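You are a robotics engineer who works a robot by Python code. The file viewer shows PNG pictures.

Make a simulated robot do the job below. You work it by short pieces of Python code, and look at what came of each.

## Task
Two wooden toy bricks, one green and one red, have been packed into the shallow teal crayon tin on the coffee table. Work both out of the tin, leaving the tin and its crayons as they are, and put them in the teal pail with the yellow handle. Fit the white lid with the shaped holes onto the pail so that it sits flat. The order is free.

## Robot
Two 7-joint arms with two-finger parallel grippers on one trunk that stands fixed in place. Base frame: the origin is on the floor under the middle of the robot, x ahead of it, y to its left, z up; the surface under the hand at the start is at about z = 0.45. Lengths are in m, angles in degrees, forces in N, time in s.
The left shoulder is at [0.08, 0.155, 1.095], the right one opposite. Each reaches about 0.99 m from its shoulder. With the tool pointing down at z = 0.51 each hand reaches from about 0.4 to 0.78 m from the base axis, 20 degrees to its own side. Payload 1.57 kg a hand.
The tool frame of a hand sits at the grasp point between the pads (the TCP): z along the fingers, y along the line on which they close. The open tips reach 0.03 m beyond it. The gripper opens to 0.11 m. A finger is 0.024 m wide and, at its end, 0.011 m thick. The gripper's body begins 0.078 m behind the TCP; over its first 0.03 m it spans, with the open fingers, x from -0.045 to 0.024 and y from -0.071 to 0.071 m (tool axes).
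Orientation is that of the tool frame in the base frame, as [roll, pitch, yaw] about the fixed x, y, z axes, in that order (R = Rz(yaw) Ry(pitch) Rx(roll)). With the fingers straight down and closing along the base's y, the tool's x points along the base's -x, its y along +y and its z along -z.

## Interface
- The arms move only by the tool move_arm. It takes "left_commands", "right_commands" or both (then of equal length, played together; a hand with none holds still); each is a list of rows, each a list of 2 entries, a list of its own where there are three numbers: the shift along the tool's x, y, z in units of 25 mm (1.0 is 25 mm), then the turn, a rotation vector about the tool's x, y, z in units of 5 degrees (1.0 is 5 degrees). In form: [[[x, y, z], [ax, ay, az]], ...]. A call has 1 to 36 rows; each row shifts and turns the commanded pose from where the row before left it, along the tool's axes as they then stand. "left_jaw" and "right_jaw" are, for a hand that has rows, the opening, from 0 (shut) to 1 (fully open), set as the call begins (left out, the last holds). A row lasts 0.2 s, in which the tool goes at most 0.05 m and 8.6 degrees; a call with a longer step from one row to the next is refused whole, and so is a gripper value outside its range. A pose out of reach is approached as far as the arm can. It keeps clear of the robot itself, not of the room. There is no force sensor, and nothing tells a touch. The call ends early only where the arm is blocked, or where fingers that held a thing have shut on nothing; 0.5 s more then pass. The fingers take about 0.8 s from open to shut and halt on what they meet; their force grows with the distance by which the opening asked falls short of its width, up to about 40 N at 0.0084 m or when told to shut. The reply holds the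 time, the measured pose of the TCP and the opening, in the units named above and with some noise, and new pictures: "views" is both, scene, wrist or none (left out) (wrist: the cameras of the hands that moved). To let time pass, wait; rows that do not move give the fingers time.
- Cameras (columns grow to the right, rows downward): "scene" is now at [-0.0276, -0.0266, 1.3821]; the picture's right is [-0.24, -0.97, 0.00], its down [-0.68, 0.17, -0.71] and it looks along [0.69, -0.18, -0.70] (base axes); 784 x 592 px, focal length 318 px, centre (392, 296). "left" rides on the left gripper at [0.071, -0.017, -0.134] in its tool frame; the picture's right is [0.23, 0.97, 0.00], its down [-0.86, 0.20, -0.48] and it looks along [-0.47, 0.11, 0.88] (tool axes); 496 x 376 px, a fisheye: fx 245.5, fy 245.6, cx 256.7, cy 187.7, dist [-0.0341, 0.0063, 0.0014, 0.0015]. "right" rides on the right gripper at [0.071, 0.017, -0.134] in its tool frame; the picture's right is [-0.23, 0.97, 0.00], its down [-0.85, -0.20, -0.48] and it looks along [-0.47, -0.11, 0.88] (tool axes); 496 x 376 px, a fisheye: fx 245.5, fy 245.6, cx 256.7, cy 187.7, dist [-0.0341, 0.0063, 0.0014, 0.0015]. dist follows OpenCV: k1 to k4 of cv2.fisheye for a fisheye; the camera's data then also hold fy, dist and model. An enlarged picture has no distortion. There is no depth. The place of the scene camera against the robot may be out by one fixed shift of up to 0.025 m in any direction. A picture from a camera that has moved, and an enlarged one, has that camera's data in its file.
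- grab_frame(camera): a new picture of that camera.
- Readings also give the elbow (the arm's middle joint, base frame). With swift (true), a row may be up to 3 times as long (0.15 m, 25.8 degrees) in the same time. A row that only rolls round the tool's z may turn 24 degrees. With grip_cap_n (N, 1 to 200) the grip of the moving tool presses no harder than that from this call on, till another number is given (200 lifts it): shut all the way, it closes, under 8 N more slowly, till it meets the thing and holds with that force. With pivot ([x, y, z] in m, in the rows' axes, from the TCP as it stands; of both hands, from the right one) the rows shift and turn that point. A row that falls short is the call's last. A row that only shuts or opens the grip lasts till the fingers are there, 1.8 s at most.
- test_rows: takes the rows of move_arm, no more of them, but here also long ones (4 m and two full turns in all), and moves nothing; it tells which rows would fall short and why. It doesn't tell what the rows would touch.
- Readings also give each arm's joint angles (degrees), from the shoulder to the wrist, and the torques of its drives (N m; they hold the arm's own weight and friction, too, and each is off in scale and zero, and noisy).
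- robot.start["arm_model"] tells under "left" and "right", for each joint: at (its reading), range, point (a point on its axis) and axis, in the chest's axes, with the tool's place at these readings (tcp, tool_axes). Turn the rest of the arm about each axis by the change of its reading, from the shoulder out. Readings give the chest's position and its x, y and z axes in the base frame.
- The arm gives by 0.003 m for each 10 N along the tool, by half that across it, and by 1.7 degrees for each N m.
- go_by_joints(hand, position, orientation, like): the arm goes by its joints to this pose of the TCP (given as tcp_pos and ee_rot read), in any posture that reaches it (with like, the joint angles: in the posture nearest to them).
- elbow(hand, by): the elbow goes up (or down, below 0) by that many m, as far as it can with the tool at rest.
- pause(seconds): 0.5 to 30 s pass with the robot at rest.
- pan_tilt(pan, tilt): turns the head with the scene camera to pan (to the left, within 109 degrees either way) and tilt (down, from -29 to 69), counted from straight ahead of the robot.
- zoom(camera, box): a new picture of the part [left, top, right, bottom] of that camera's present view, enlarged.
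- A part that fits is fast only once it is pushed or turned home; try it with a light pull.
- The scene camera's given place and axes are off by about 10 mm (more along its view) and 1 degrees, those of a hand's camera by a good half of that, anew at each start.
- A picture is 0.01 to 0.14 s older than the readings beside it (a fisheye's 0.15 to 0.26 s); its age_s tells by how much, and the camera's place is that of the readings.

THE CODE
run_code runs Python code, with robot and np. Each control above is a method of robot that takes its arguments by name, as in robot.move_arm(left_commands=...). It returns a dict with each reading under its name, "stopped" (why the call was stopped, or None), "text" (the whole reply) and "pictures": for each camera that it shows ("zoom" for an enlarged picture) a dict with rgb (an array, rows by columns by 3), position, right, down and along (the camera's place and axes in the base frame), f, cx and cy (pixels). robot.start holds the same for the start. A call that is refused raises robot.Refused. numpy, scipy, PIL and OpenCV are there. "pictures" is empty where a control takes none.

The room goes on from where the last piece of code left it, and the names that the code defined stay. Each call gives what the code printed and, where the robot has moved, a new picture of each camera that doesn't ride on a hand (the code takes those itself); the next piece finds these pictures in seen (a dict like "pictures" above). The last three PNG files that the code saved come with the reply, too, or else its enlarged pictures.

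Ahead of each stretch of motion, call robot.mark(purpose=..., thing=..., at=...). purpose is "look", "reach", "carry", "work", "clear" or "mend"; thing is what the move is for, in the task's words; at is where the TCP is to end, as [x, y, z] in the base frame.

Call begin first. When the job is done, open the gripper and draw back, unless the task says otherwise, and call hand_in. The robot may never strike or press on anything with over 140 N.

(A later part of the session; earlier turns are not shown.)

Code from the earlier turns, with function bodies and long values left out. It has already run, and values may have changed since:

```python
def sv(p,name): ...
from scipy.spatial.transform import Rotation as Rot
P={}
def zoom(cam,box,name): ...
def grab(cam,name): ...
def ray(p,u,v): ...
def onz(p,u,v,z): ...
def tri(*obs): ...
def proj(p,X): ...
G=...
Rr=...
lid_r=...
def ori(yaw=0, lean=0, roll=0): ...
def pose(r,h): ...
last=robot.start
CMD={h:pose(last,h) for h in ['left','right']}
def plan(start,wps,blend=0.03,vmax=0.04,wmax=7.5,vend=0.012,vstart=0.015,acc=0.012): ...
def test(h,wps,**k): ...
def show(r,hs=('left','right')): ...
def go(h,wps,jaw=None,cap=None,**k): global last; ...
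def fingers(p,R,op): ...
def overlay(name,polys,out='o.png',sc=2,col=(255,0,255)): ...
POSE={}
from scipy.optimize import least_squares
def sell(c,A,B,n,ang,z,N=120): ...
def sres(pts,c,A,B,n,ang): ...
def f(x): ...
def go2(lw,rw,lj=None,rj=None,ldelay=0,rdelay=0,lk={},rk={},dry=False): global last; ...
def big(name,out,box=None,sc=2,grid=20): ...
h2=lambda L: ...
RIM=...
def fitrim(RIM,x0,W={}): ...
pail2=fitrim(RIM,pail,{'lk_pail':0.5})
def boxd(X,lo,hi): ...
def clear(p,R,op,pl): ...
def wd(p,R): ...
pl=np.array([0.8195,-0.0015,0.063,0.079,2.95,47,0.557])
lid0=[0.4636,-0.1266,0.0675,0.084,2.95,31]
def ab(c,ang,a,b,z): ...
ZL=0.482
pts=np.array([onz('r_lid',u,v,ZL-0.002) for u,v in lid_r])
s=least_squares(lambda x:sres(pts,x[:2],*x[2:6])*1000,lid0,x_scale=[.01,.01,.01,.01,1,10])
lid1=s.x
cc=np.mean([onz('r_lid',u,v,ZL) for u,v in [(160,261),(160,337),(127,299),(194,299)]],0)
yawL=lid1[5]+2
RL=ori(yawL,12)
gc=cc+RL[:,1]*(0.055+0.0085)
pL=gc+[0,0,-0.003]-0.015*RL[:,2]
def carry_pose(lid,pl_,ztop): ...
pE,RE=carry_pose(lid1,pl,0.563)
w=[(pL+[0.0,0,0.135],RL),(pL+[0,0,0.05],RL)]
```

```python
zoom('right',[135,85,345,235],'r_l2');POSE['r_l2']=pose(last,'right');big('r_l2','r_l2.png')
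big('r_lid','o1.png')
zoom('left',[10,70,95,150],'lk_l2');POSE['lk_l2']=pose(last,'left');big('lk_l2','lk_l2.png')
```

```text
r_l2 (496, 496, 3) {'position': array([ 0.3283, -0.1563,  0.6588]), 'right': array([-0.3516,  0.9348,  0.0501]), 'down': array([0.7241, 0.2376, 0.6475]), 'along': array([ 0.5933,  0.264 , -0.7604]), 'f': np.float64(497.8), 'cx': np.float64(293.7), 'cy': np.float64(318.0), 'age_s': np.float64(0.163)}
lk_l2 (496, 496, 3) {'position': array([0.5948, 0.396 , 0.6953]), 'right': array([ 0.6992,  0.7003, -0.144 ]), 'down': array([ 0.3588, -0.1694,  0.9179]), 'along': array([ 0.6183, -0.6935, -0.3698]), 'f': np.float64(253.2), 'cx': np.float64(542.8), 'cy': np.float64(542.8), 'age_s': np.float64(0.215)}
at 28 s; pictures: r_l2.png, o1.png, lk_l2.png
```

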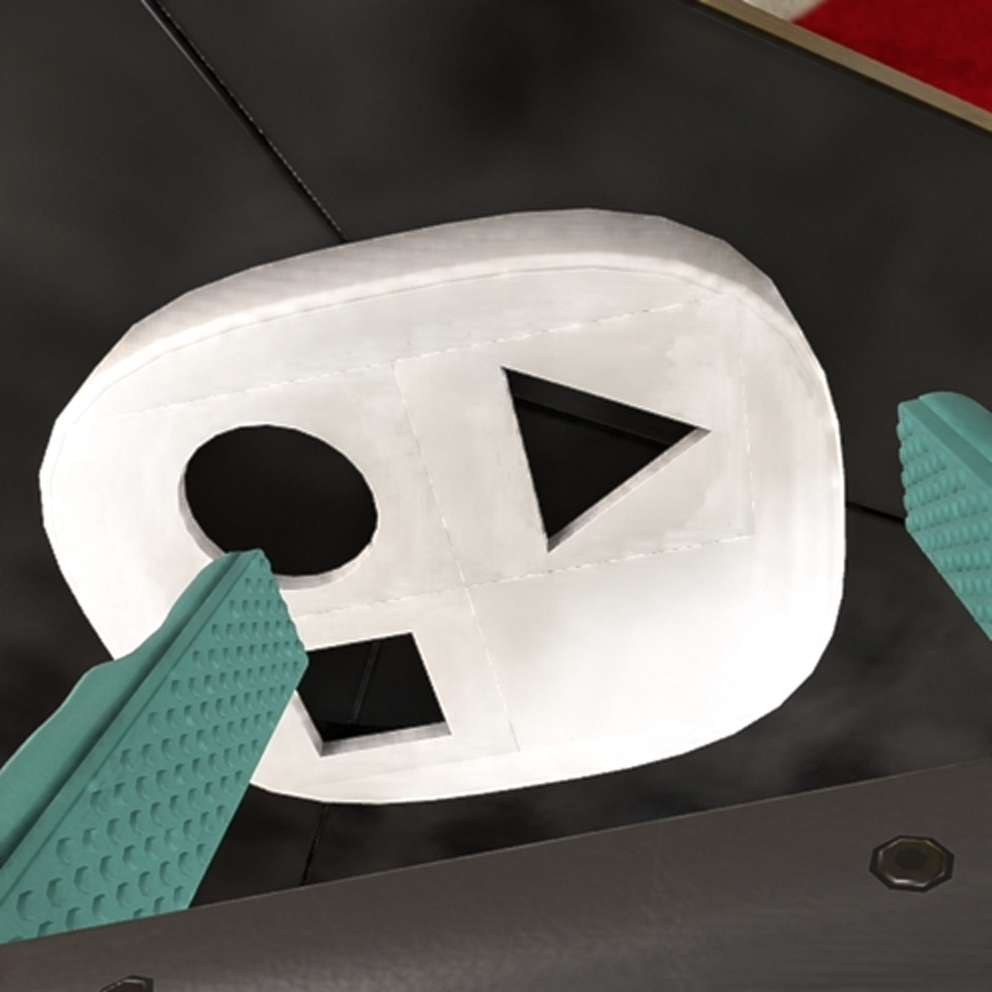

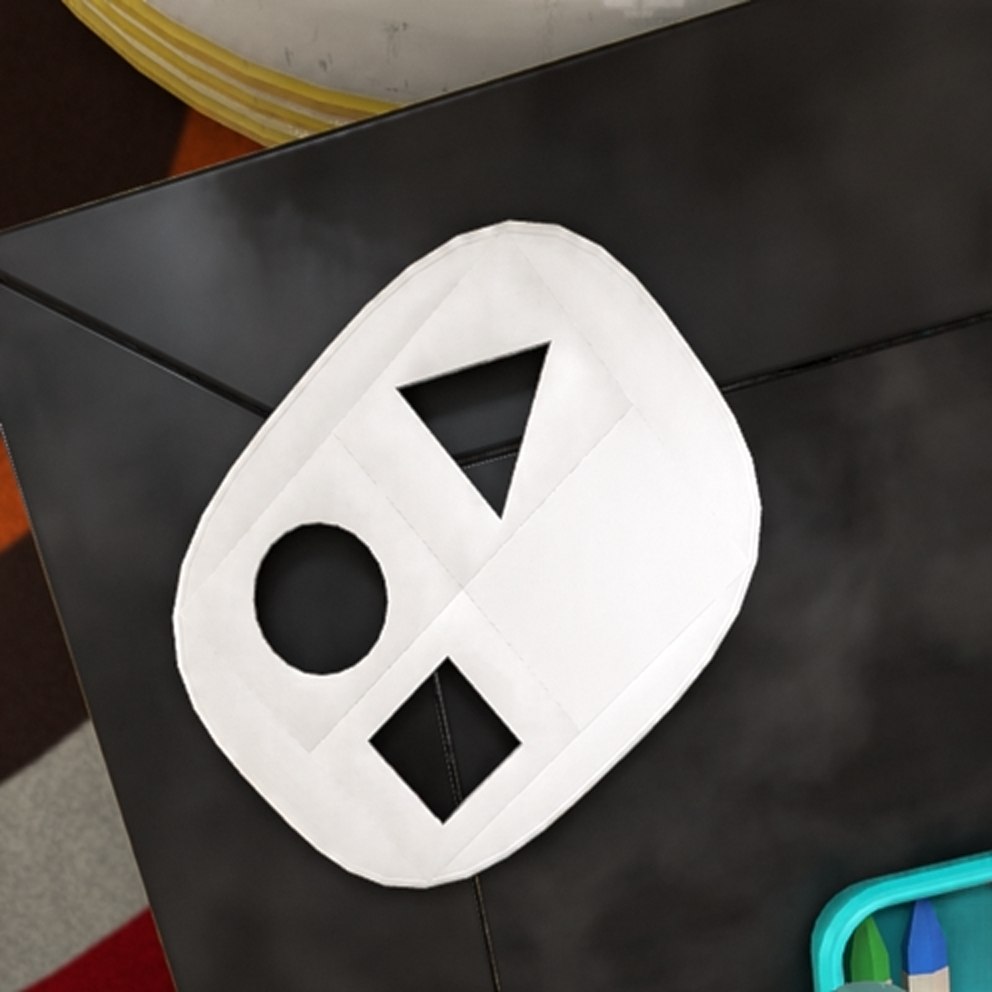

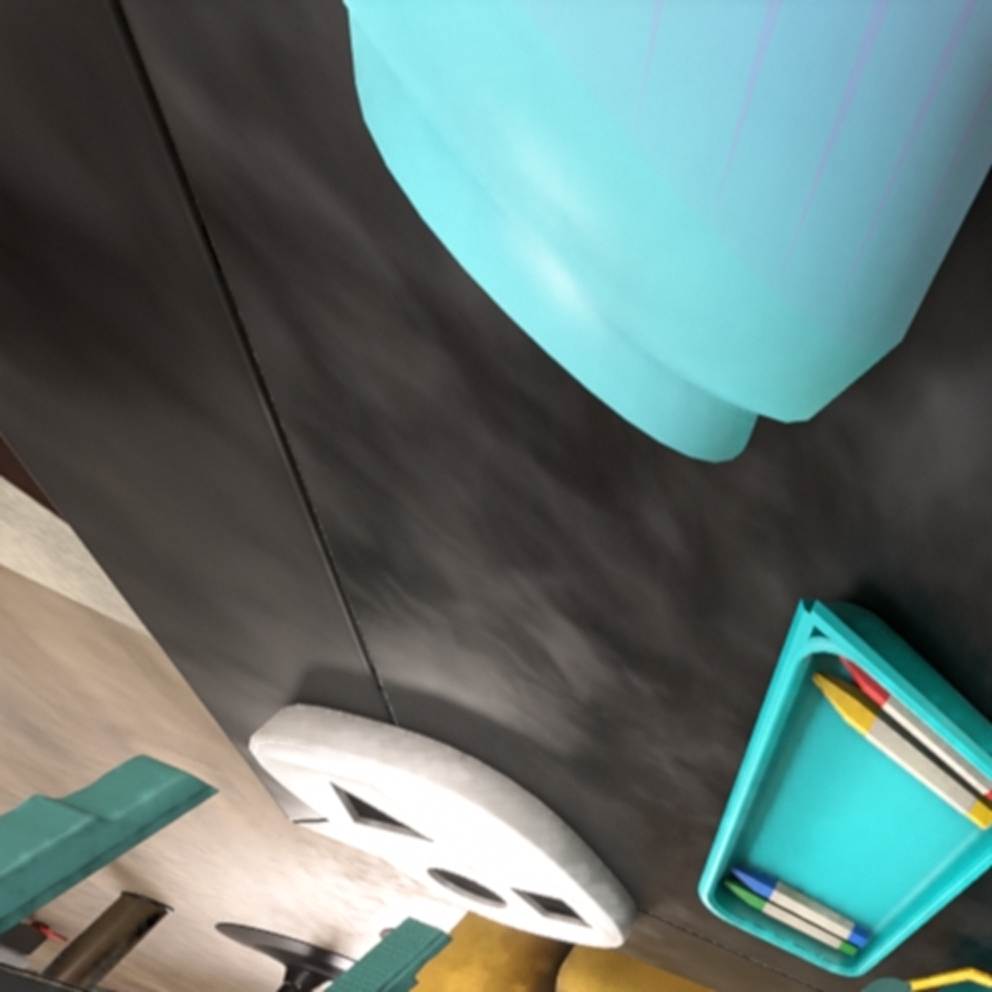

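```python
OBS=[]
def add(n,d,two=True):
    for k,uv in d.items(): OBS.append((n,k,np.array(h2([uv])[0] if two else uv,float)))
add('r_lid',dict(T1=(550.5,340.5),T2=(396,387.5),T3=(501.5,519),S1=(448.5,656),S2=(522,743),S3=(443,824),S4=(369,740),C=(466,588)))
add('r_l2',dict(T1=(711,430),T2=(501.5,366),T3=(547,562),S1=(413,632),S2=(451,735),S3=(321,756),C=(467,586)))
add('l_lid2',dict(T1=(477,67),T2=(265,9),T3=(425,271),S1=(364,413),S2=(474,582),S3=(373,634),S4=(259,471),C=(381,334)))
add('lk_lid2',dict(T1=(112,359),T2=(187,479),T3=(419,536),S1=(619,660),S2=(775,696),S3=(863,778),S4=(723,745)))
add('l_tin',{'G'+k:v[1] for k,v in G.items()},False);add('r_tin',{'G'+k:v[2] for k,v in G.items()},False)
add('l_g1',dict(Gnr=(211,132),Gnl=(322,159),Gfl=(267,331),Gfr=(180,313)),False)
add('l_tin',{'R'+k:v[1] for k,v in Rr.items()},False);add('r_tin',dict(Rnr=(127,251),Rnl=(183,239)),False)
add('r_r1',dict(Rnr=(313,282),Rnl=(537,222),Rfl=(597,562),Rfr=(424,599)));add('l_g1',dict(Rnl=(222,220),Rfr=(12,558)))
add('l_p4',dict(V1=(422,78),V2=(536,87)));add('r_p1',dict(V1=(443,105),V2=(544,97)));add('r_p4',dict(V1=(473,205),V2=(556,198)))
RIM['r_p4']=h2([(473,205),(556,198),(636,225),(708,277),(783,355),(803,410),(802,465),(777,521),(730,578),(698,610),(630,670),(563,716),(522,731),(477,737),(436,734),(335,703),(303,688),(263,661),(236,625),(226,580),(232,528),(255,466),(292,388),(346,305),(402,245)])
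FING=[('r_tips',-1,.0478,(192,407),1),('r_tips',1,.0478,(722,285),1),('r_l2',-1,.1101,(258,548),1),('r_l2',1,.1101,(899,404),1),('l_g1',-1,.0518,(312,500),.5),('l_g1',1,.0518,(645,568),.5),('lk_pail',-1,.11,(182,187),.5),('l_f',1,.11,(680,450),.2)]
grp={'r_lid':'r0','r_tin':'r0','l_lid2':'l0','l_tin':'l0','l_f':'l0','lk_lid2':'lk','lk_pail':'lk','r_tips':'r_p4'}
views=sorted(set(grp.get(n,n) for n in [o[0] for o in OBS]+list(RIM)))
names=sorted(set(o[1] for o in OBS))
X0=np.array([tri(*[(n,*uv) for n,k,uv in OBS if k==nm])[0] for nm in names])
def corr(p,d):
    M=np.array([p['right'],p['down'],p['along']]).T;q=dict(p);q['position']=np.array(p['position'])+M@d[:3]
    M2=M@Rot.from_rotvec(d[3:]).as_matrix();q['right'],q['down'],q['along']=M2.T;return q
def unpack(x):
    m={'l':x[:6],'r':x[6:12]};pa=x[12:19];fg=x[19:22];X=x[22:22+3*len(names)].reshape(-1,3);V=x[22+3*len(names):].reshape(-1,6);return m,pa,fg,X,V
def onzv(p,L,z):
    L=np.array(L);d=np.outer((L[:,0]-p['cx'])/p['f'],p['right'])+np.outer((L[:,1]-p['cy'])/p['f'],p['down'])+p['along'];return p['position']+d*((z-p['position'][2])/d[:,2])[:,None]
def fba(x):
    m,pa,fg,X,V=unpack(x);r=[];C={}
    for n in set([o[0] for o in OBS]+list(RIM)): C[n]=corr(P[n],m[n[0]]+V[views.index(grp.get(n,n))])
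    for n,k,uv in OBS: r.append((proj(C[n],X[names.index(k)])[0]-uv)/(1.5 if k[0] in 'GR' or n=='lk_lid2' else 0.8))
    for n,L in RIM.items(): r.append(sres(onzv(C[n],L,pa[6]),pa[:2],*pa[2:6])/(0.001 if n=='lk_pail' else 0.0005))
    for n,s,op,uv,w in FING:
        p,R=POSE[n];r.append(w*(proj(corr(P[n],m[n[0]]),p+R@[fg[0],s*(op/2+fg[1]),fg[2]])[0]-h2([uv])[0])/(P[n]['f']/400))
    for k in 'lr': r.append(m[k]/np.r_[[.004]*3,[np.radians(.5)]*3])
    r.append((fg-[0.0115,0.0013,0.0295])/[.0007,.0007,.001])
    r.append((V/np.r_[[.0005]*3,[np.radians(.08)]*3]).ravel())
    zs=np.array([X[names.index(k),2] for k in ['T1','T2','T3','S1','S2','S3','S4','C']]);r.append((zs-zs.mean())/0.0002)
    return np.concatenate(r)
x0=np.r_[np.zeros(12),pail2,[0.0115,0.0013,0.0295],X0.ravel(),np.zeros(6*len(views))]
xs=np.full(len(x0),.001);xs[16]=.1;xs[17]=1
s=least_squares(fba,x0,x_scale=xs,loss='soft_l1');MNT,pail3,fg,X,V=unpack(s.x)
print('rms',s.fun.std(),abs(s.fun).max())
for k in 'lr':print(k,MNT[k][:3]*1000,np.degrees(MNT[k][3:]))
print(pail3,fg);PT=dict(zip(names,X))
for k in names:print(k,PT[k])
for v,d in zip(views,V):print(v,np.round(d[:3]*1000,1),np.round(np.degrees(d[3:]),2))
```

```text
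rms 0.8578748823817753 5.505805841522289
l [ 0.2732 -2.5938  9.205 ] [-0.1906 -0.0825  0.5811]
r [0.0706 2.6555 2.0593] [0.2593 0.1173 0.0636]
[ 0.8236 -0.0009  0.0628  0.0786  2.9053 46.9448  0.5555] [0.0119 0.0016 0.0295]
C [ 0.4652 -0.1234  0.4779]
Gfl [0.679  0.158  0.4701]
Gfr [0.6794 0.1186 0.4696]
Gnl [0.5998 0.1574 0.4706]
Gnr [0.5994 0.1175 0.4712]
Rfl [0.6793 0.0837 0.4711]
Rfr [0.6812 0.043  0.4681]
Rnl [0.5998 0.0836 0.4707]
Rnr [0.5997 0.0435 0.4717]
S1 [ 0.482  -0.1319  0.478 ]
S2 [ 0.512  -0.1142  0.478 ]
S3 [ 0.5299 -0.1438  0.4779]
S4 [ 0.4999 -0.1617  0.478 ]
T1 [ 0.4113 -0.0878  0.478 ]
T2 [ 0.4121 -0.1323  0.478 ]
T3 [ 0.4506 -0.1093  0.4781]
V1 [0.7447 0.0048 0.5547]
V2 [0.7439 0.0202 0.5603]
l0 [-0.1  0.1 -0.1] [ 0.   -0.03 -0.04]
l_g1 [-0.1  0.2 -0.9] [-0.02 -0.02 -0.  ]
l_p4 [ 0.8 -0.3  0.5] [0.01 0.05 0.03]
lk [-0.1  0.   0.1] [-0.    0.01  0.03]
r0 [ 0.3  0.1 -0. ] [-0.    0.02  0.04]
r_l2 [ 0.1 -0.4  0.1] [ 0.04  0.02 -0.  ]
r_p1 [-0.1  0.5  0.6] [-0.04 -0.05 -0.01]
r_p4 [-0.1  0.  -0.5] [-0.02  0.01 -0.02]
r_r1 [-0.2 -0.4 -0.1] [ 0.04 -0.01 -0.  ]
at 28 s; pictures: none, as the robot has not moved
```

```python
i=0
for n,k,uv in OBS:
    if abs(s.fun[i:i+2]).max()>2:print(n,k,s.fun[i:i+2])
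    i+=2
for n,L in RIM.items(): print(n,np.round(s.fun[i:i+len(L)],1));i+=len(L)
for f_ in FING: print(f_[:3],s.fun[i:i+2]);i+=2
def cam(n): return corr(P[n],MNT[n[0]]) if n[0] in 'lr' else P[n]
def ov(n,polys,out='o.png',sc=2):
    P['_']=cam(n);overlay('_',polys,out,sc)
ZL=0.478
pts=onzv(cam('r_lid'),lid_r,ZL-0.004);s2=least_squares(lambda x:sres(pts,x[:2],*x[2:6])*1000,lid0,x_scale=[.01,.01,.01,.01,1,10]);lid1=s2.x;print(lid1,s2.fun.std())
def circ(n,L):
    q=onzv(cam(n),h2(L),ZL)[:,:2];s3=least_squares(lambda x:np.linalg.norm(q-x[:2],axis=1)-x[2],np.r_[q.mean(0),.02]);return s3.x
print(circ('r_lid',[(320,522),(322,675),(254,597),(388,600),(273,543),(369,652),(367,545),(275,652)]))
c2=circ('r_l2',[(265,425),(215,436),(186,464),(179,495),(190,532),(290,588),(340,578),(372,546),(378,515),(362,471),(320,437)]);print(c2)
cc=np.r_[c2[:2],ZL]
d=PT['S2']-PT['S1']+PT['S3']-PT['S4']+PT['T3']-PT['T2'];print('ang',np.degrees(np.arctan2(d[1],d[0])))
yawL=33;RL=ori(yawL,12)
rimL=sell(lid1[:2],*lid1[2:],ZL,N=720);u=(rimL-cc)@RL[:,1];v=(rimL-cc)@np.array([np.cos(np.radians(yawL)),np.sin(np.radians(yawL)),0])
print('outer rim along closing axis',u[abs(v)<0.014].max(),'tangent at',v[np.argmax(u)])
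gc=cc+RL[:,1]*(0.055+0.009)
pL=gc+[0,0,-0.003]-0.014*RL[:,2]; print(gc,pL,pL+0.03*RL[:,2])
def sect(p,R,op,z):
    L=[]
    for s_ in (1,-1):
        Q=np.array([p+R@np.array([x,s_*(op/2+t),0]) for x,t in [(.013,0.0005),(.013,.014),(-.013,.014),(-.013,0.0005)]]);L.append(Q+np.outer((z-Q[:,2])/R[2,2],R[:,2]))
    return L
ov('r_l2',[sell(lid1[:2],*lid1[2:],ZL-0.003),sell(lid1[:2],*lid1[2:],0.45),sell(cc,c2[2],c2[2],2,0,ZL)]+fingers(*pose(last,'right'),last['right_opening'])[::2]+sect(pL,RL,.11,ZL),'o1.png')
```

```text
r_l2 T3 [ 0.441  -5.5058]
l_p4 [ 0.2 -0.   0.4 -0.4 -0.5 -0.2 -0.2  1.1  1.9  0.3 -0.6 -0.8  0.1 -0.2
  0.2 -1.4  0.4  0.8  0.9  0.5  0.3  0.1 -0.4 -1.  -0.7  0.4]
r_p1 [ 0.9 -0.6  2.1  1.5 -1.8 -1.3  0.4  0.2  0.4  1.6 -2.3  0.3  0.7 -0.9
 -0.8 -0.2  0.  -0.3  0.7  0.8]
lk_pail [-1.1 -0.6 -0.1 -0.1  0.5  0.2 -0.2  0.1  0.2 -0.2 -0.6 -0.3 -0.3 -0.5
  0.5  0.6  0.6 -0.5 -1.  -1. ]
r_p4 [ 0.2 -0.6 -0.5  0.1 -0.1 -1.1  0.1  0.6 -0.2  0.1 -0.2  0.1 -0.8 -1.1
 -0.2  1.1  0.5  0.1 -0.4 -0.8 -0.2  0.3  1.1  0.3  0.6]
('r_tips', -1, 0.0478) [-4.5377 -1.33  ]
('r_tips', 1, 0.0478) [-2.5319 -1.0642]
('r_l2', -1, 0.1101) [3.2725 2.5158]
('r_l2', 1, 0.1101) [2.7249 3.228 ]
('l_g1', -1, 0.0518) [-1.9615 -0.8621]
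('l_g1', 1, 0.0518) [-0.4702 -0.2943]
('lk_pail', -1, 0.11) [2.7725 0.9913]
('l_f', 1, 0.11) [-0.0942 -0.1108]
[ 0.4655 -0.1248  0.0699  0.0869  3.0045 31.3434] 0.5571137847979397
[ 0.4585 -0.1669  0.0202]
[ 0.459  -0.1664  0.0204]
ang 30.771197024489304
outer rim along closing axis 0.1182331674843104 tangent at 0.019751085436414847
[ 0.4241 -0.1127  0.478 ] [ 0.4217 -0.1143  0.4887] [ 0.4269 -0.1109  0.4593]
at 28 s; pictures: o1.png
```

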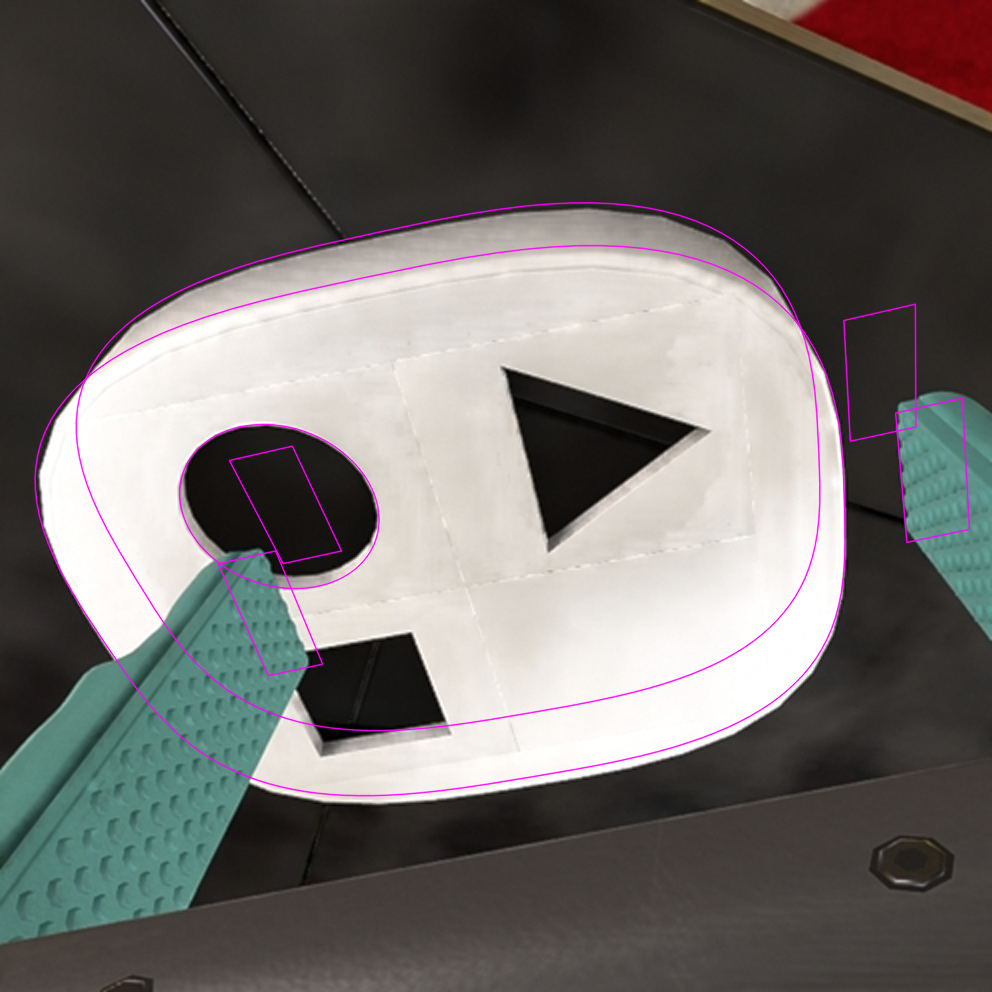

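```python
for n,(p,R) in POSE.items():
    q=P[n];print(n,np.round((q['position']-p)@R*1000,1),q['along']@R,q['right']@R)
for i in range(3):
    r=robot.grab_frame(camera='right');print(r['text'],r['pictures']['right']['position'],list(r.keys()))
```

```text
l_tin [  72.3  -15.2 -134.6] [-0.4657  0.1094  0.8781] [ 0.2269  0.9739 -0.001 ]
l_lid [  72.3  -15.2 -134.6] [-0.4657  0.1094  0.8781] [ 0.2269  0.9739 -0.001 ]
l_lid2 [  72.3  -15.2 -134.6] [-0.4657  0.1094  0.8781] [ 0.2269  0.9739 -0.001 ]
l_pail [  72.3  -15.2 -134.6] [-0.4657  0.1094  0.8781] [ 0.2269  0.9739 -0.001 ]
l_f [  72.3  -15.2 -134.6] [-0.4657  0.1094  0.8781] [ 0.2269  0.9739 -0.001 ]
r_tin [  70.8   16.2 -132.6] [-0.4666 -0.1088  0.8777] [-0.2258  0.9742  0.0007]
r_lid [  70.8   16.2 -132.6] [-0.4666 -0.1088  0.8777] [-0.2258  0.9742  0.0007]
r_pail [  70.8   16.2 -132.6] [-0.4666 -0.1088  0.8777] [-0.2258  0.9742  0.0007]
r_f [  70.8   16.2 -132.6] [-0.4666 -0.1088  0.8777] [-0.2258  0.9742  0.0007]
l_g1 [  72.   -14.  -133.2] [-0.4666  0.1091  0.8777] [ 0.2271  0.9739 -0.0004]
l_g2 [  71.8  -15.4 -132. ] [-0.4674  0.1095  0.8772] [0.2285 0.9736 0.0003]
l_p1 [  72.9  -16.1 -134.4] [-0.4691  0.1082  0.8766] [0.2264 0.974  0.0009]
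l_p2 [  72.9  -16.1 -134.4] [-0.4691  0.1082  0.8766] [0.2264 0.974  0.0009]
l_p3 [  71.7  -14.3 -134. ] [-0.4689  0.1061  0.8768] [0.2244 0.9745 0.0022]
l_p4 [  72.4  -15.4 -133.6] [-0.4688  0.1065  0.8769] [0.2257 0.9742 0.0024]
r_r1 [  69.7   18.6 -135.3] [-0.4665 -0.1108  0.8775] [-0.2289  0.9735  0.0014]
l_park [  73.1  -17.7 -134. ] [-0.4674  0.1101  0.8771] [ 0.2273  0.9738 -0.0012]
lk_pail [  73.1  -17.7 -134. ] [-0.4674  0.1101  0.8771] [ 0.2273  0.9738 -0.0012]
r_r2 [  70.7   17.3 -134.2] [-0.4647 -0.105   0.8792] [-0.2252  0.9743 -0.0027]
r_p1 [  71.    17.6 -134.1] [-0.4654 -0.1103  0.8783] [-0.2272  0.9739  0.0019]
r_p2 [  70.8   17.3 -132.8] [-0.4695 -0.1073  0.8764] [-0.2263  0.9741 -0.0019]
r_p4 [  69.4   17.7 -134. ] [-0.466  -0.1076  0.8782] [-0.2263  0.9741 -0.0008]
lk_pail2 [  73.2  -17.4 -134. ] [-0.4677  0.1086  0.8772] [ 0.2263  0.9741 -0.0001]
lk_lid [  73.2  -17.4 -134. ] [-0.4677  0.1086  0.8772] [ 0.2263  0.9741 -0.0001]
lk_lid2 [  73.2  -17.4 -134. ] [-0.4677  0.1086  0.8772] [ 0.2263  0.9741 -0.0001]
r_tips [  69.4   17.7 -134. ] [-0.466  -0.1076  0.8782] [-0.2263  0.9741 -0.0008]
r_l1 [  71.9   16.  -134.5] [-0.467  -0.1093  0.8774] [-0.2266  0.974   0.0008]
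r_l2 [  71.9   16.  -134.5] [-0.467  -0.1093  0.8774] [-0.2266  0.974   0.0008]
lk_l2 [  73.4  -17.8 -133.8] [-0.4688  0.1104  0.8763] [ 0.2274  0.9738 -0.0011]
taken [ 0.3283 -0.1563  0.6588] ['stopped', 'text', 'taken', 'pictures']
taken [ 0.3283 -0.1563  0.6588] ['stopped', 'text', 'taken', 'pictures']
taken [ 0.3283 -0.1563  0.6588] ['stopped', 'text', 'taken', 'pictures']
at 28 s; pictures: none, as the robot has not moved
```

```python
def cpose(n):
    q=P[n];sg=1 if n[0]=='r' else -1
    al=np.array([-0.4668,-0.1086*sg,0.8777]);al/=np.linalg.norm(al);ri=np.array([-0.2266*sg,0.974,0]);ri-=al*(ri@al);ri/=np.linalg.norm(ri);Mt=np.array([ri,np.cross(al,ri),al]).T
    R=Rot.from_matrix(np.array([q['right'],q['down'],q['along']]).T@Mt.T).as_matrix()
    return q['position']-R@[0.071,0.0168*sg,-0.134],R
for n in POSE: POSE[n]=cpose(n)
OBS=[o for o in OBS if not (o[0]=='r_l2' and o[1]=='T3')]
s=least_squares(fba,s.x,x_scale=xs,loss='soft_l1');MNT,pail3,fg,X,V=unpack(s.x)
print('rms',s.fun.std(),abs(s.fun).max())
for k in 'lr':print(k,MNT[k][:3]*1000,np.degrees(MNT[k][3:]))
print(pail3,fg);PT=dict(zip(names,X));print(PT['C'])
i=2*len(OBS)+sum(len(L) for L in RIM.values())
for f_ in FING: print(f_[:3],s.fun[i:i+2]);i+=2
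ZL=PT['C'][2]
pts=onzv(cam('r_lid'),lid_r,ZL-0.004);s2=least_squares(lambda x:sres(pts,x[:2],*x[2:6])*1000,lid0,x_scale=[.01,.01,.01,.01,1,10]);lid1=s2.x;print(lid1,s2.fun.std())
c2=circ('r_l2',[(265,425),(215,436),(186,464),(179,495),(190,532),(290,588),(340,578),(372,546),(378,515),(362,471),(320,437)]);print(c2)
cc=np.r_[c2[:2],ZL]
yawL=33;RL=ori(yawL,12)
rimL=sell(lid1[:2],*lid1[2:],ZL,N=720);u=(rimL-cc)@RL[:,1];v=(rimL-cc)@np.array([np.cos(np.radians(yawL)),np.sin(np.radians(yawL)),0])
print('outer rim along closing axis',u[abs(v)<0.014].max(),'tangent at',v[np.argmax(u)])
gc=cc+RL[:,1]*(0.055+0.010)
pL=gc+[0,0,-0.003]-0.014*RL[:,2]; print(gc,pL,pL+0.03*RL[:,2])
pn,Rn=cpose('r_l2');print('true-cmd',(pn-CMD['right'][0])*1000,Rot.from_matrix(Rn@CMD['right'][1].T).as_rotvec(degrees=True))
ov('r_l2',[sell(lid1[:2],*lid1[2:],ZL-0.003),sell(lid1[:2],*lid1[2:],0.45),sell(cc,c2[2],c2[2],2,0,ZL)]+fingers(pn,Rn,last['right_opening'])[::2]+sect(pL,RL,.11,ZL),'o1.png')
```

```text
rms 0.6504276826146763 2.3978213695538346
l [ 1.8457 -2.9934  9.1225] [-0.2382 -0.1424  0.5232]
r [0.1579 3.7444 2.4355] [0.3824 0.151  0.0804]
[ 0.8244 -0.0005  0.063   0.0788  2.904  46.8987  0.5551] [0.0116 0.0014 0.0295]
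[ 0.4655 -0.123   0.4778]
('r_tips', -1, 0.0478) [-0.8711 -0.0897]
('r_tips', 1, 0.0478) [-0.0986  0.481 ]
('r_l2', -1, 0.1101) [0.136  0.4835]
('r_l2', 1, 0.1101) [-0.2469  0.8063]
('l_g1', -1, 0.0518) [ 0.4328 -0.9572]
('l_g1', 1, 0.0518) [ 1.0217 -0.5254]
('lk_pail', -1, 0.11) [ 0.7376 -0.8185]
('l_f', 1, 0.11) [ 0.2145 -0.2239]
[ 0.4657 -0.1244  0.0699  0.087   3.0049 31.3409] 0.554595522170625
[ 0.4598 -0.1659  0.0204]
outer rim along closing axis 0.11866462995146512 tangent at 0.01920588234380378
[ 0.4244 -0.1114  0.4778] [ 0.422  -0.113   0.4885] [ 0.4272 -0.1096  0.4591]
true-cmd [-0.5386 -0.1925 -1.028 ] [ 0.1912 -0.0138  0.0746]
at 28 s; pictures: o1.png
```

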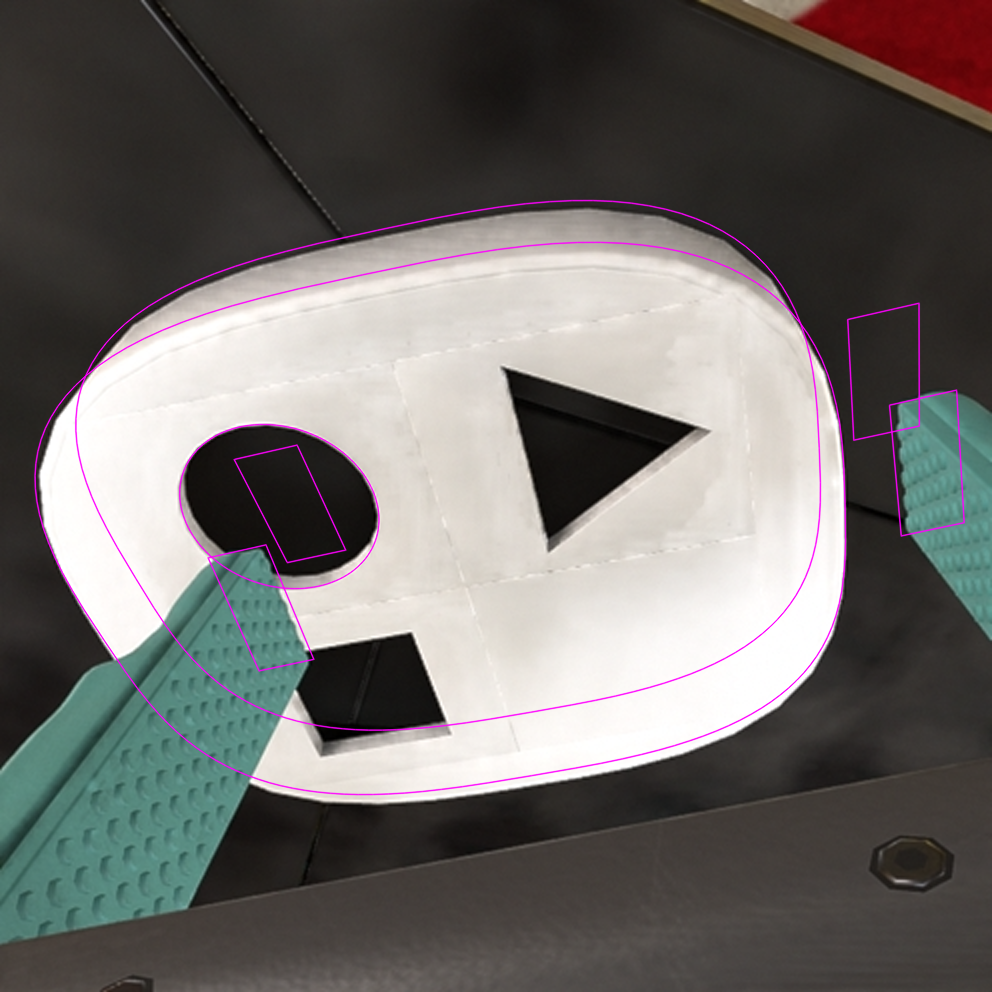

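```python
gc=cc+RL[:,1]*(0.055+0.0117)
pL=gc+[0,0,-0.003]-0.014*RL[:,2]+[0.0005,0.0002,0.0015]
robot.mark(purpose='reach',thing='white lid',at=pL.tolist())
go('right',[(pL-0.03*RL[:,2],RL),(pL,RL)],blend=0.008,vmax=0.011,vstart=0.01,vend=0.006)
zoom('right',[120,80,380,245],'r_l3');POSE['r_l3']=cpose('r_l3')
ov('r_l3',[sell(lid1[:2],*lid1[2:],ZL-0.003),sell(cc,c2[2],c2[2],2,0,ZL),np.array([PT[k] for k in ['T1','T2','T3']]),np.array([PT[k] for k in ['S1','S2','S3','S4']])],'r_l3.png')
print(POSE['r_l3'][0]-pL)
```

```text
t 29.8 stopped None
right [0.4184, -0.1137, 0.5083] [179.7, 11.4, -146.8] 0.11 q [-7.1, 88.0, -12.6, 115.5, -16.5, -33.6, -11.8] tau [-2.46, -6.08, 0.51, -8.81, 0.52, -0.29, 0.26] err mm [-3.1 -2.3 18.3]
r_l3 (496, 496, 3) {'position': array([ 0.3283, -0.1526,  0.6264]), 'right': array([-0.3475,  0.9361,  0.0543]), 'down': array([0.7342, 0.2356, 0.6367]), 'along': array([ 0.5832,  0.2611, -0.7692]), 'f': np.float64(383.2), 'cx': np.float64(264.0), 'cy': np.float64(299.9), 'age_s': np.float64(0.179)}
[-0.0043 -0.0017  0.0189]
at 30 s; pictures: scene, r_l3.png
```

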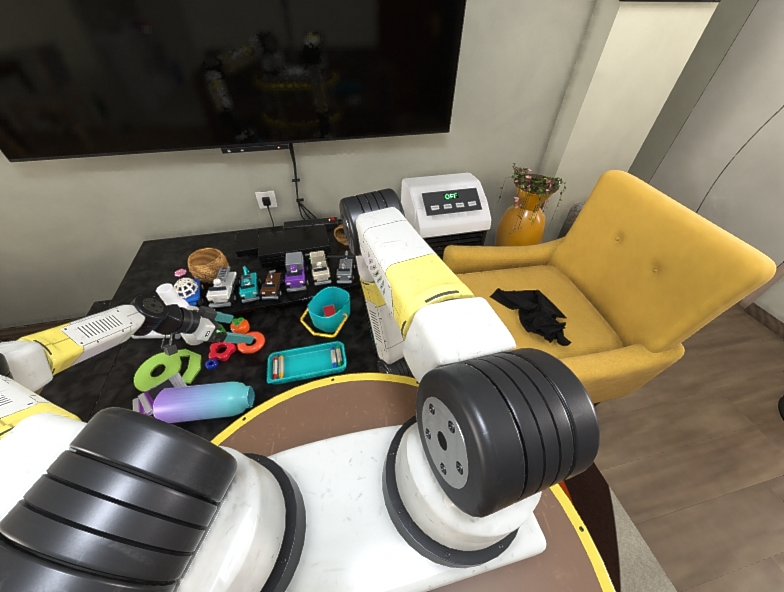

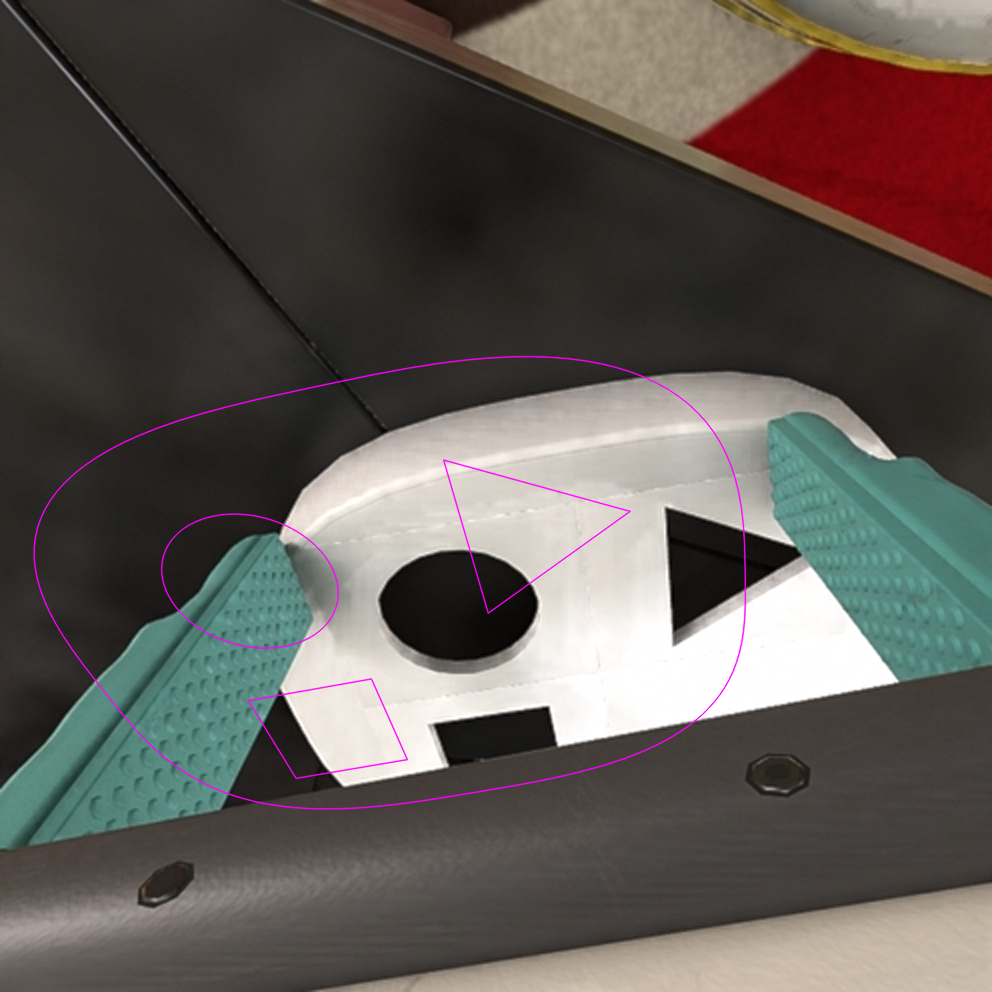

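```python
LM={k:PT[k]-PT['C'] for k in ['T1','T2','T3','S1','S2','S3','S4','C']}
def lidpose(n,d,z=None):
    z=ZL if z is None else z
    Q=onzv(cam(n),h2(list(d.values())),z)[:,:2];M=np.array([LM[k][:2] for k in d])
    def f(x): return (M@Rot.from_euler('z',x[2],degrees=True).as_matrix()[:2,:2].T+x[:2]-Q).ravel()*1000
    s=least_squares(f,np.r_[Q.mean(0),0]);print(s.x,np.round(s.fun,1));return s.x
x=lidpose('r_l3',dict(T2=(666,506),T3=(674,646),S1=(550,706),S4=(428,724)))
print(x[:2]-PT['C'][:2])
upL=POSE['r_l3'][0]+[0,0,0.022]
robot.mark(purpose='mend',thing='white lid',at=upL.tolist())
go('right',[(POSE['r_l3'][0],RL),(upL,RL)],blend=0.005,vmax=0.015,vend=0.008)
zoom('right',[160,85,400,245],'r_l4');POSE['r_l4']=cpose('r_l4');big('r_l4','r_l4.png')
zoom('left',[10,60,110,160],'lk_l4')
```

```text
[ 0.4614 -0.0723 -1.4249] [ 0.4 -0.   0.3 -0.2 -0.4 -0.2 -0.3  0.5]
[-0.0041  0.0507]
t 31.1 stopped None
right [0.4164, -0.1121, 0.5297] [-179.9, 11.9, -146.9] 0.1101 q [-8.3, 85.3, -12.9, 119.4, -15.4, -35.5, -12.2] tau [-2.94, -19.55, -2.07, 0.85, -0.11, -0.34, -0.04] err mm [-0.8  1.  -1.2]
r_l4 (496, 496, 3) {'position': array([ 0.3265, -0.1515,  0.6457]), 'right': array([-0.3447,  0.9376,  0.0466]), 'down': array([0.7271, 0.2352, 0.645 ]), 'along': array([ 0.5938,  0.2562, -0.7628]), 'f': np.float64(421.3), 'cx': np.float64(189.4), 'cy': np.float64(299.7), 'age_s': np.float64(0.161)}
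lk_l4 (496, 496, 3) {'position': array([0.5951, 0.3956, 0.6956]), 'right': array([ 0.6993,  0.7001, -0.1442]), 'down': array([ 0.3588, -0.1694,  0.9179]), 'along': array([ 0.6182, -0.6937, -0.3697]), 'f': np.float64(246.4), 'cx': np.float64(528.1), 'cy': np.float64(528.1), 'age_s': np.float64(0.213)}
at 31 s; pictures: scene, r_l4.png, lk_l4.png
```

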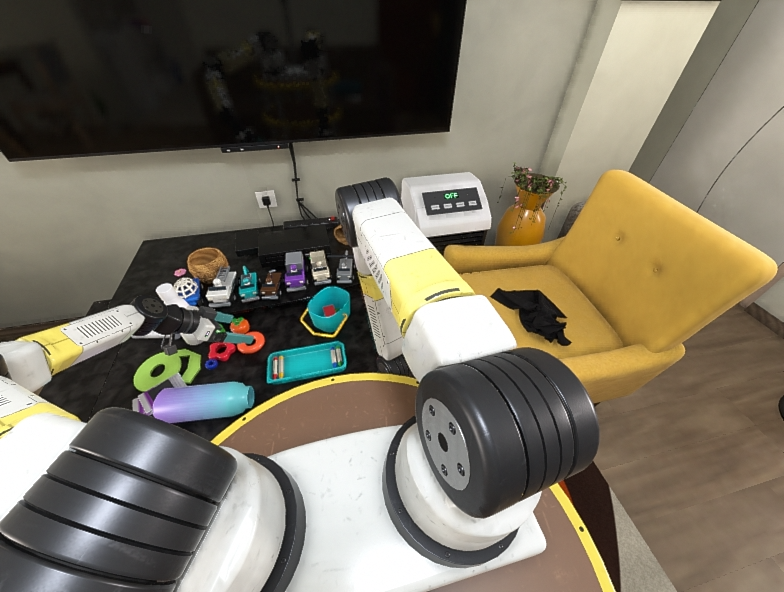

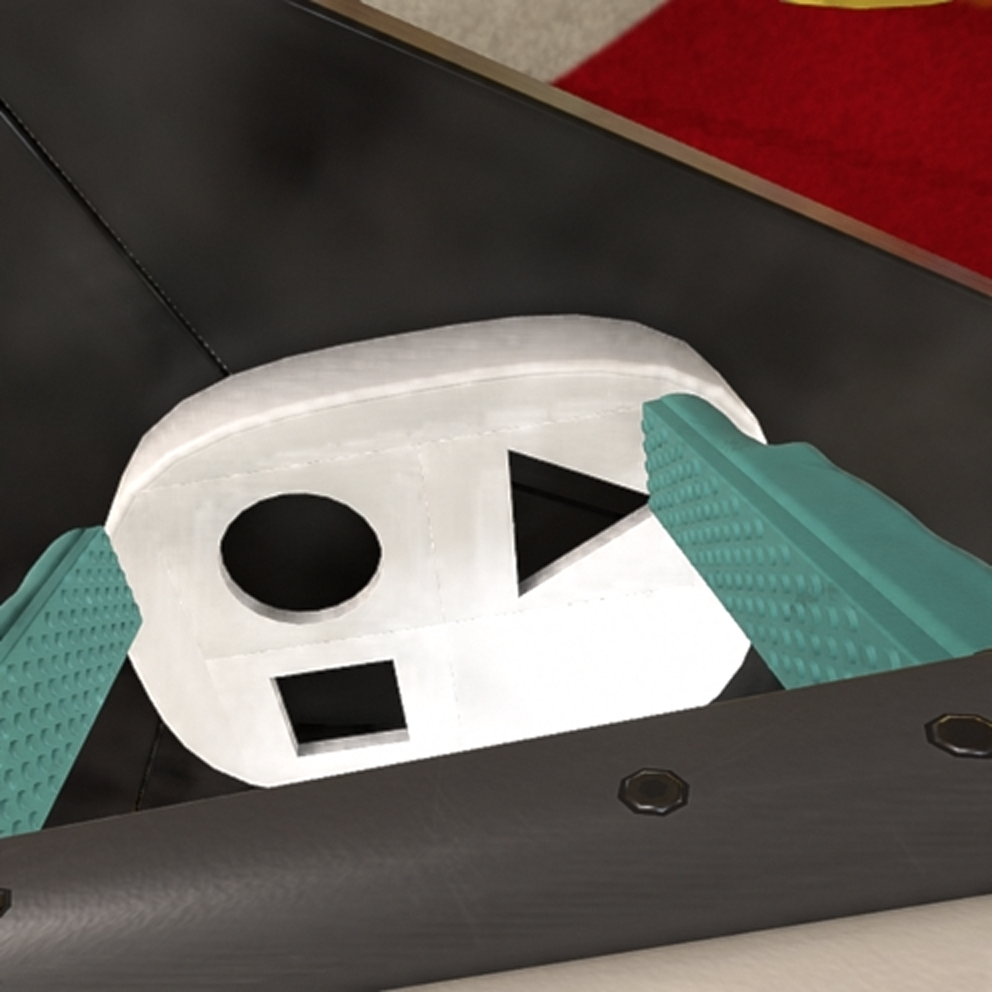

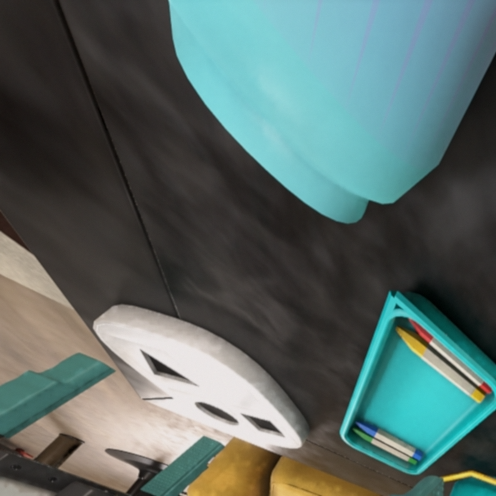

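```python
x=lidpose('r_l4',dict(T2=(509,448),T3=(519,597),S1=(394,658),S4=(270,677),S2=(410,740),S3=(297,757)))
C0=PT['C'].copy()
def moved(x):
    Rz=Rot.from_euler('z',x[2],degrees=True).as_matrix()
    return (lambda Q:(np.array(Q)-C0)@Rz.T+np.r_[x[:2],C0[2]]),Rz
mv,Rz=moved(x)
print(mv(cc),circ('r_l4',[(300,492),(250,505),(221,548),(232,592),(265,617),(305,623),(350,608),(378,574),(380,538),(350,503)]))
pL2=mv(pL);RL2=Rz@RL
print(pL2,test('right',[(pL2-0.028*RL2[:,2],RL2),(pL2,RL2)]))
robot.mark(purpose='reach',thing='white lid',at=pL2.tolist())
go('right',[(pL2-0.04*RL2[:,2],RL2),(pL2-0.027*RL2[:,2],RL2)],blend=0.01,vmax=0.025,vend=0.008)
zoom('right',[120,80,380,245],'r_l5');POSE['r_l5']=cpose('r_l5')
lidpolys=[sell(lid1[:2],*lid1[2:],ZL-0.003),sell(cc,c2[2],c2[2],2,0,ZL),np.array([PT[k] for k in ['T1','T2','T3']]),np.array([PT[k] for k in ['S1','S2','S3','S4']])]
ov('r_l5',[mv(q) for q in lidpolys]+sect(*POSE['r_l5'],.11,ZL),'r_l5.png')
print(POSE['r_l5'][0]-CMD['right'][0])
```

```text
[ 0.4619 -0.0733 -1.6469] [ 0.3  0.  -0.  -0.1  0.2 -0.1 -0.1  0.2  0.  -0.1 -0.4  0.1]
[ 0.455  -0.1161  0.4778] [ 0.4539 -0.1164  0.0204]
[ 0.4183 -0.0605  0.49  ] (4, 'every row is in reach')
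t 32.2 stopped None
right [0.4132, -0.0634, 0.515] [-180.0, 12.0, -148.1] 0.1101 q [-14.4, 88.2, -10.0, 116.8, -8.1, -34.6, -10.7] tau [-3.09, -19.53, -1.08, 0.29, -0.11, -0.39, 0.0] err mm [-0.3 -0.  -1.4]
r_l5 (496, 496, 3) {'position': array([ 0.3225, -0.1002,  0.6309]), 'right': array([-0.3233,  0.9452,  0.0453]), 'down': array([0.7328, 0.2199, 0.6439]), 'along': array([ 0.5987,  0.2414, -0.7638]), 'f': np.float64(383.2), 'cx': np.float64(264.0), 'cy': np.float64(299.9), 'age_s': np.float64(0.16)}
[ 0.0003 -0.0003 -0.0021]
at 32 s; pictures: scene, r_l5.png
```

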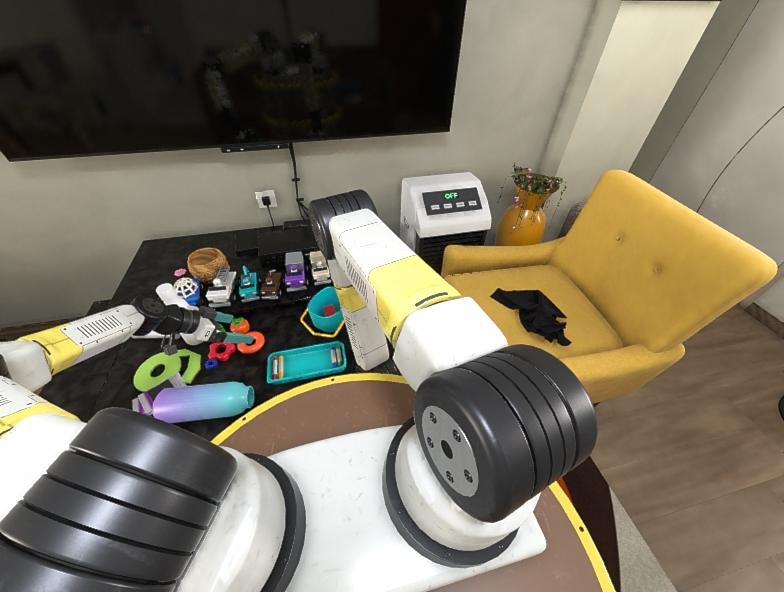

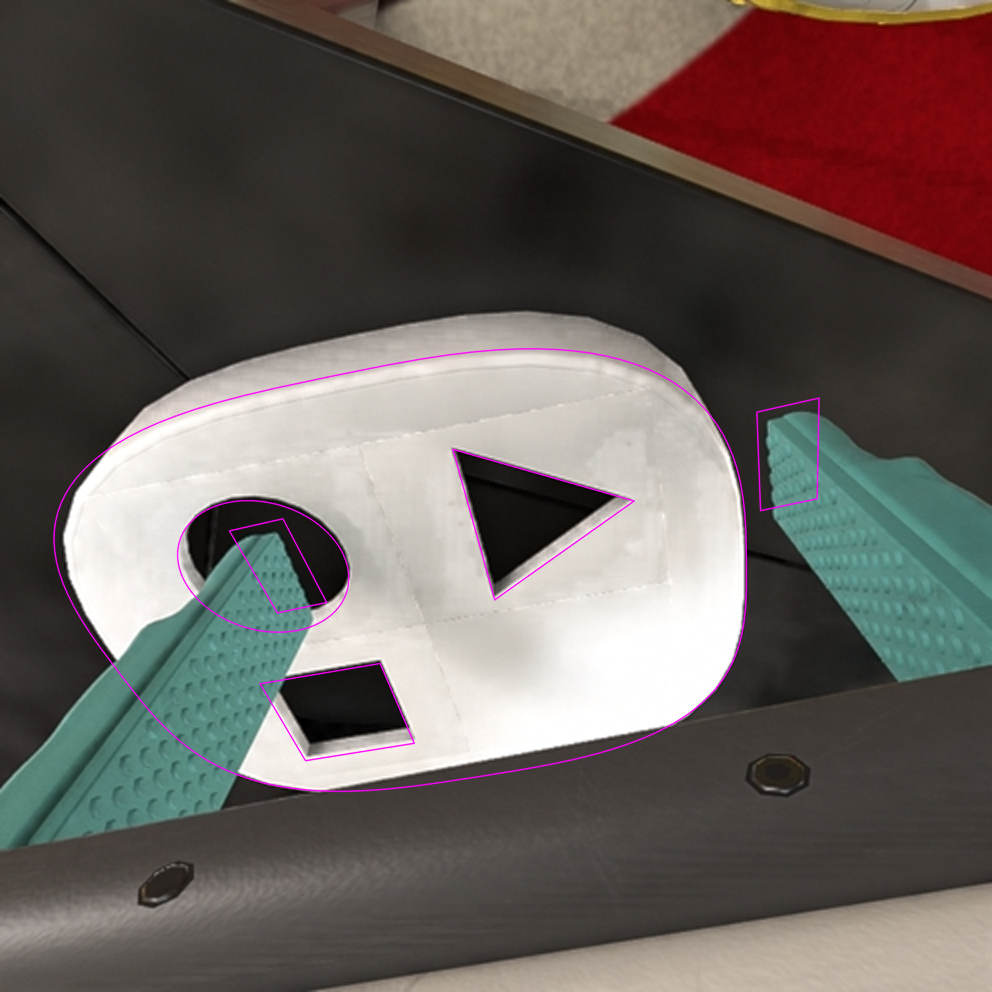

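```python
pL2=pL2+[-0.001,-0.0006,0.001]
robot.mark(purpose='reach',thing='white lid',at=pL2.tolist())
go('right',[(pL2-0.022*RL2[:,2],RL2),(pL2,RL2)],blend=0.002,vmax=0.009,vstart=0.006,vend=0.006)
if abs(pose(last,'right')[0][2]-pL2[2])<0.004:
    go('right',[],jaw=0.0,cap=40)
zoom('right',[120,80,380,245],'r_l6');POSE['r_l6']=cpose('r_l6')
ov('r_l6',[mv(q) for q in lidpolys],'o1.png');big('r_l6','r_l6.png')
print(POSE['r_l6'][0]-CMD['right'][0])
zoom('left',[20,70,100,150],'lk_l6')
```

```text
t 33.3 stopped None
right [0.4162, -0.0605, 0.4902] [-180.0, 11.9, -148.1] 0.1101 q [-14.0, 91.6, -9.7, 112.5, -7.9, -33.6, -10.6] tau [-3.34, -20.78, -1.37, 0.57, -0.11, -0.39, 0.02] err mm [-1.1  0.6 -0.8]
t 34.8 stopped None
right [0.4184, -0.0597, 0.4893] [-179.8, 11.7, -148.6] 0.1005 q [-14.0, 91.4, -9.7, 112.5, -7.7, -33.4, -10.5] tau [-3.45, -19.73, -1.35, 0.03, -0.08, -0.22, 0.04] err mm [ 1.1  1.4 -1.7]
r_l6 (496, 496, 3) {'position': array([ 0.326 , -0.097 ,  0.6069]), 'right': array([-0.3174,  0.9473,  0.044 ]), 'down': array([0.7353, 0.2166, 0.6423]), 'along': array([ 0.5988,  0.2361, -0.7652]), 'f': np.float64(383.2), 'cx': np.float64(264.0), 'cy': np.float64(299.9), 'age_s': np.float64(0.158)}
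[ 0.     -0.0002 -0.001 ]
lk_l6 (496, 496, 3) {'position': array([0.5951, 0.3956, 0.6955]), 'right': array([ 0.6992,  0.7002, -0.1442]), 'down': array([ 0.3588, -0.1693,  0.9179]), 'along': array([ 0.6182, -0.6936, -0.3697]), 'f': np.float64(485.4), 'cx': np.float64(866.4), 'cy': np.float64(507.8), 'age_s': np.float64(0.21)}
at 35 s; pictures: scene, o1.png, r_l6.png, lk_l6.png
```

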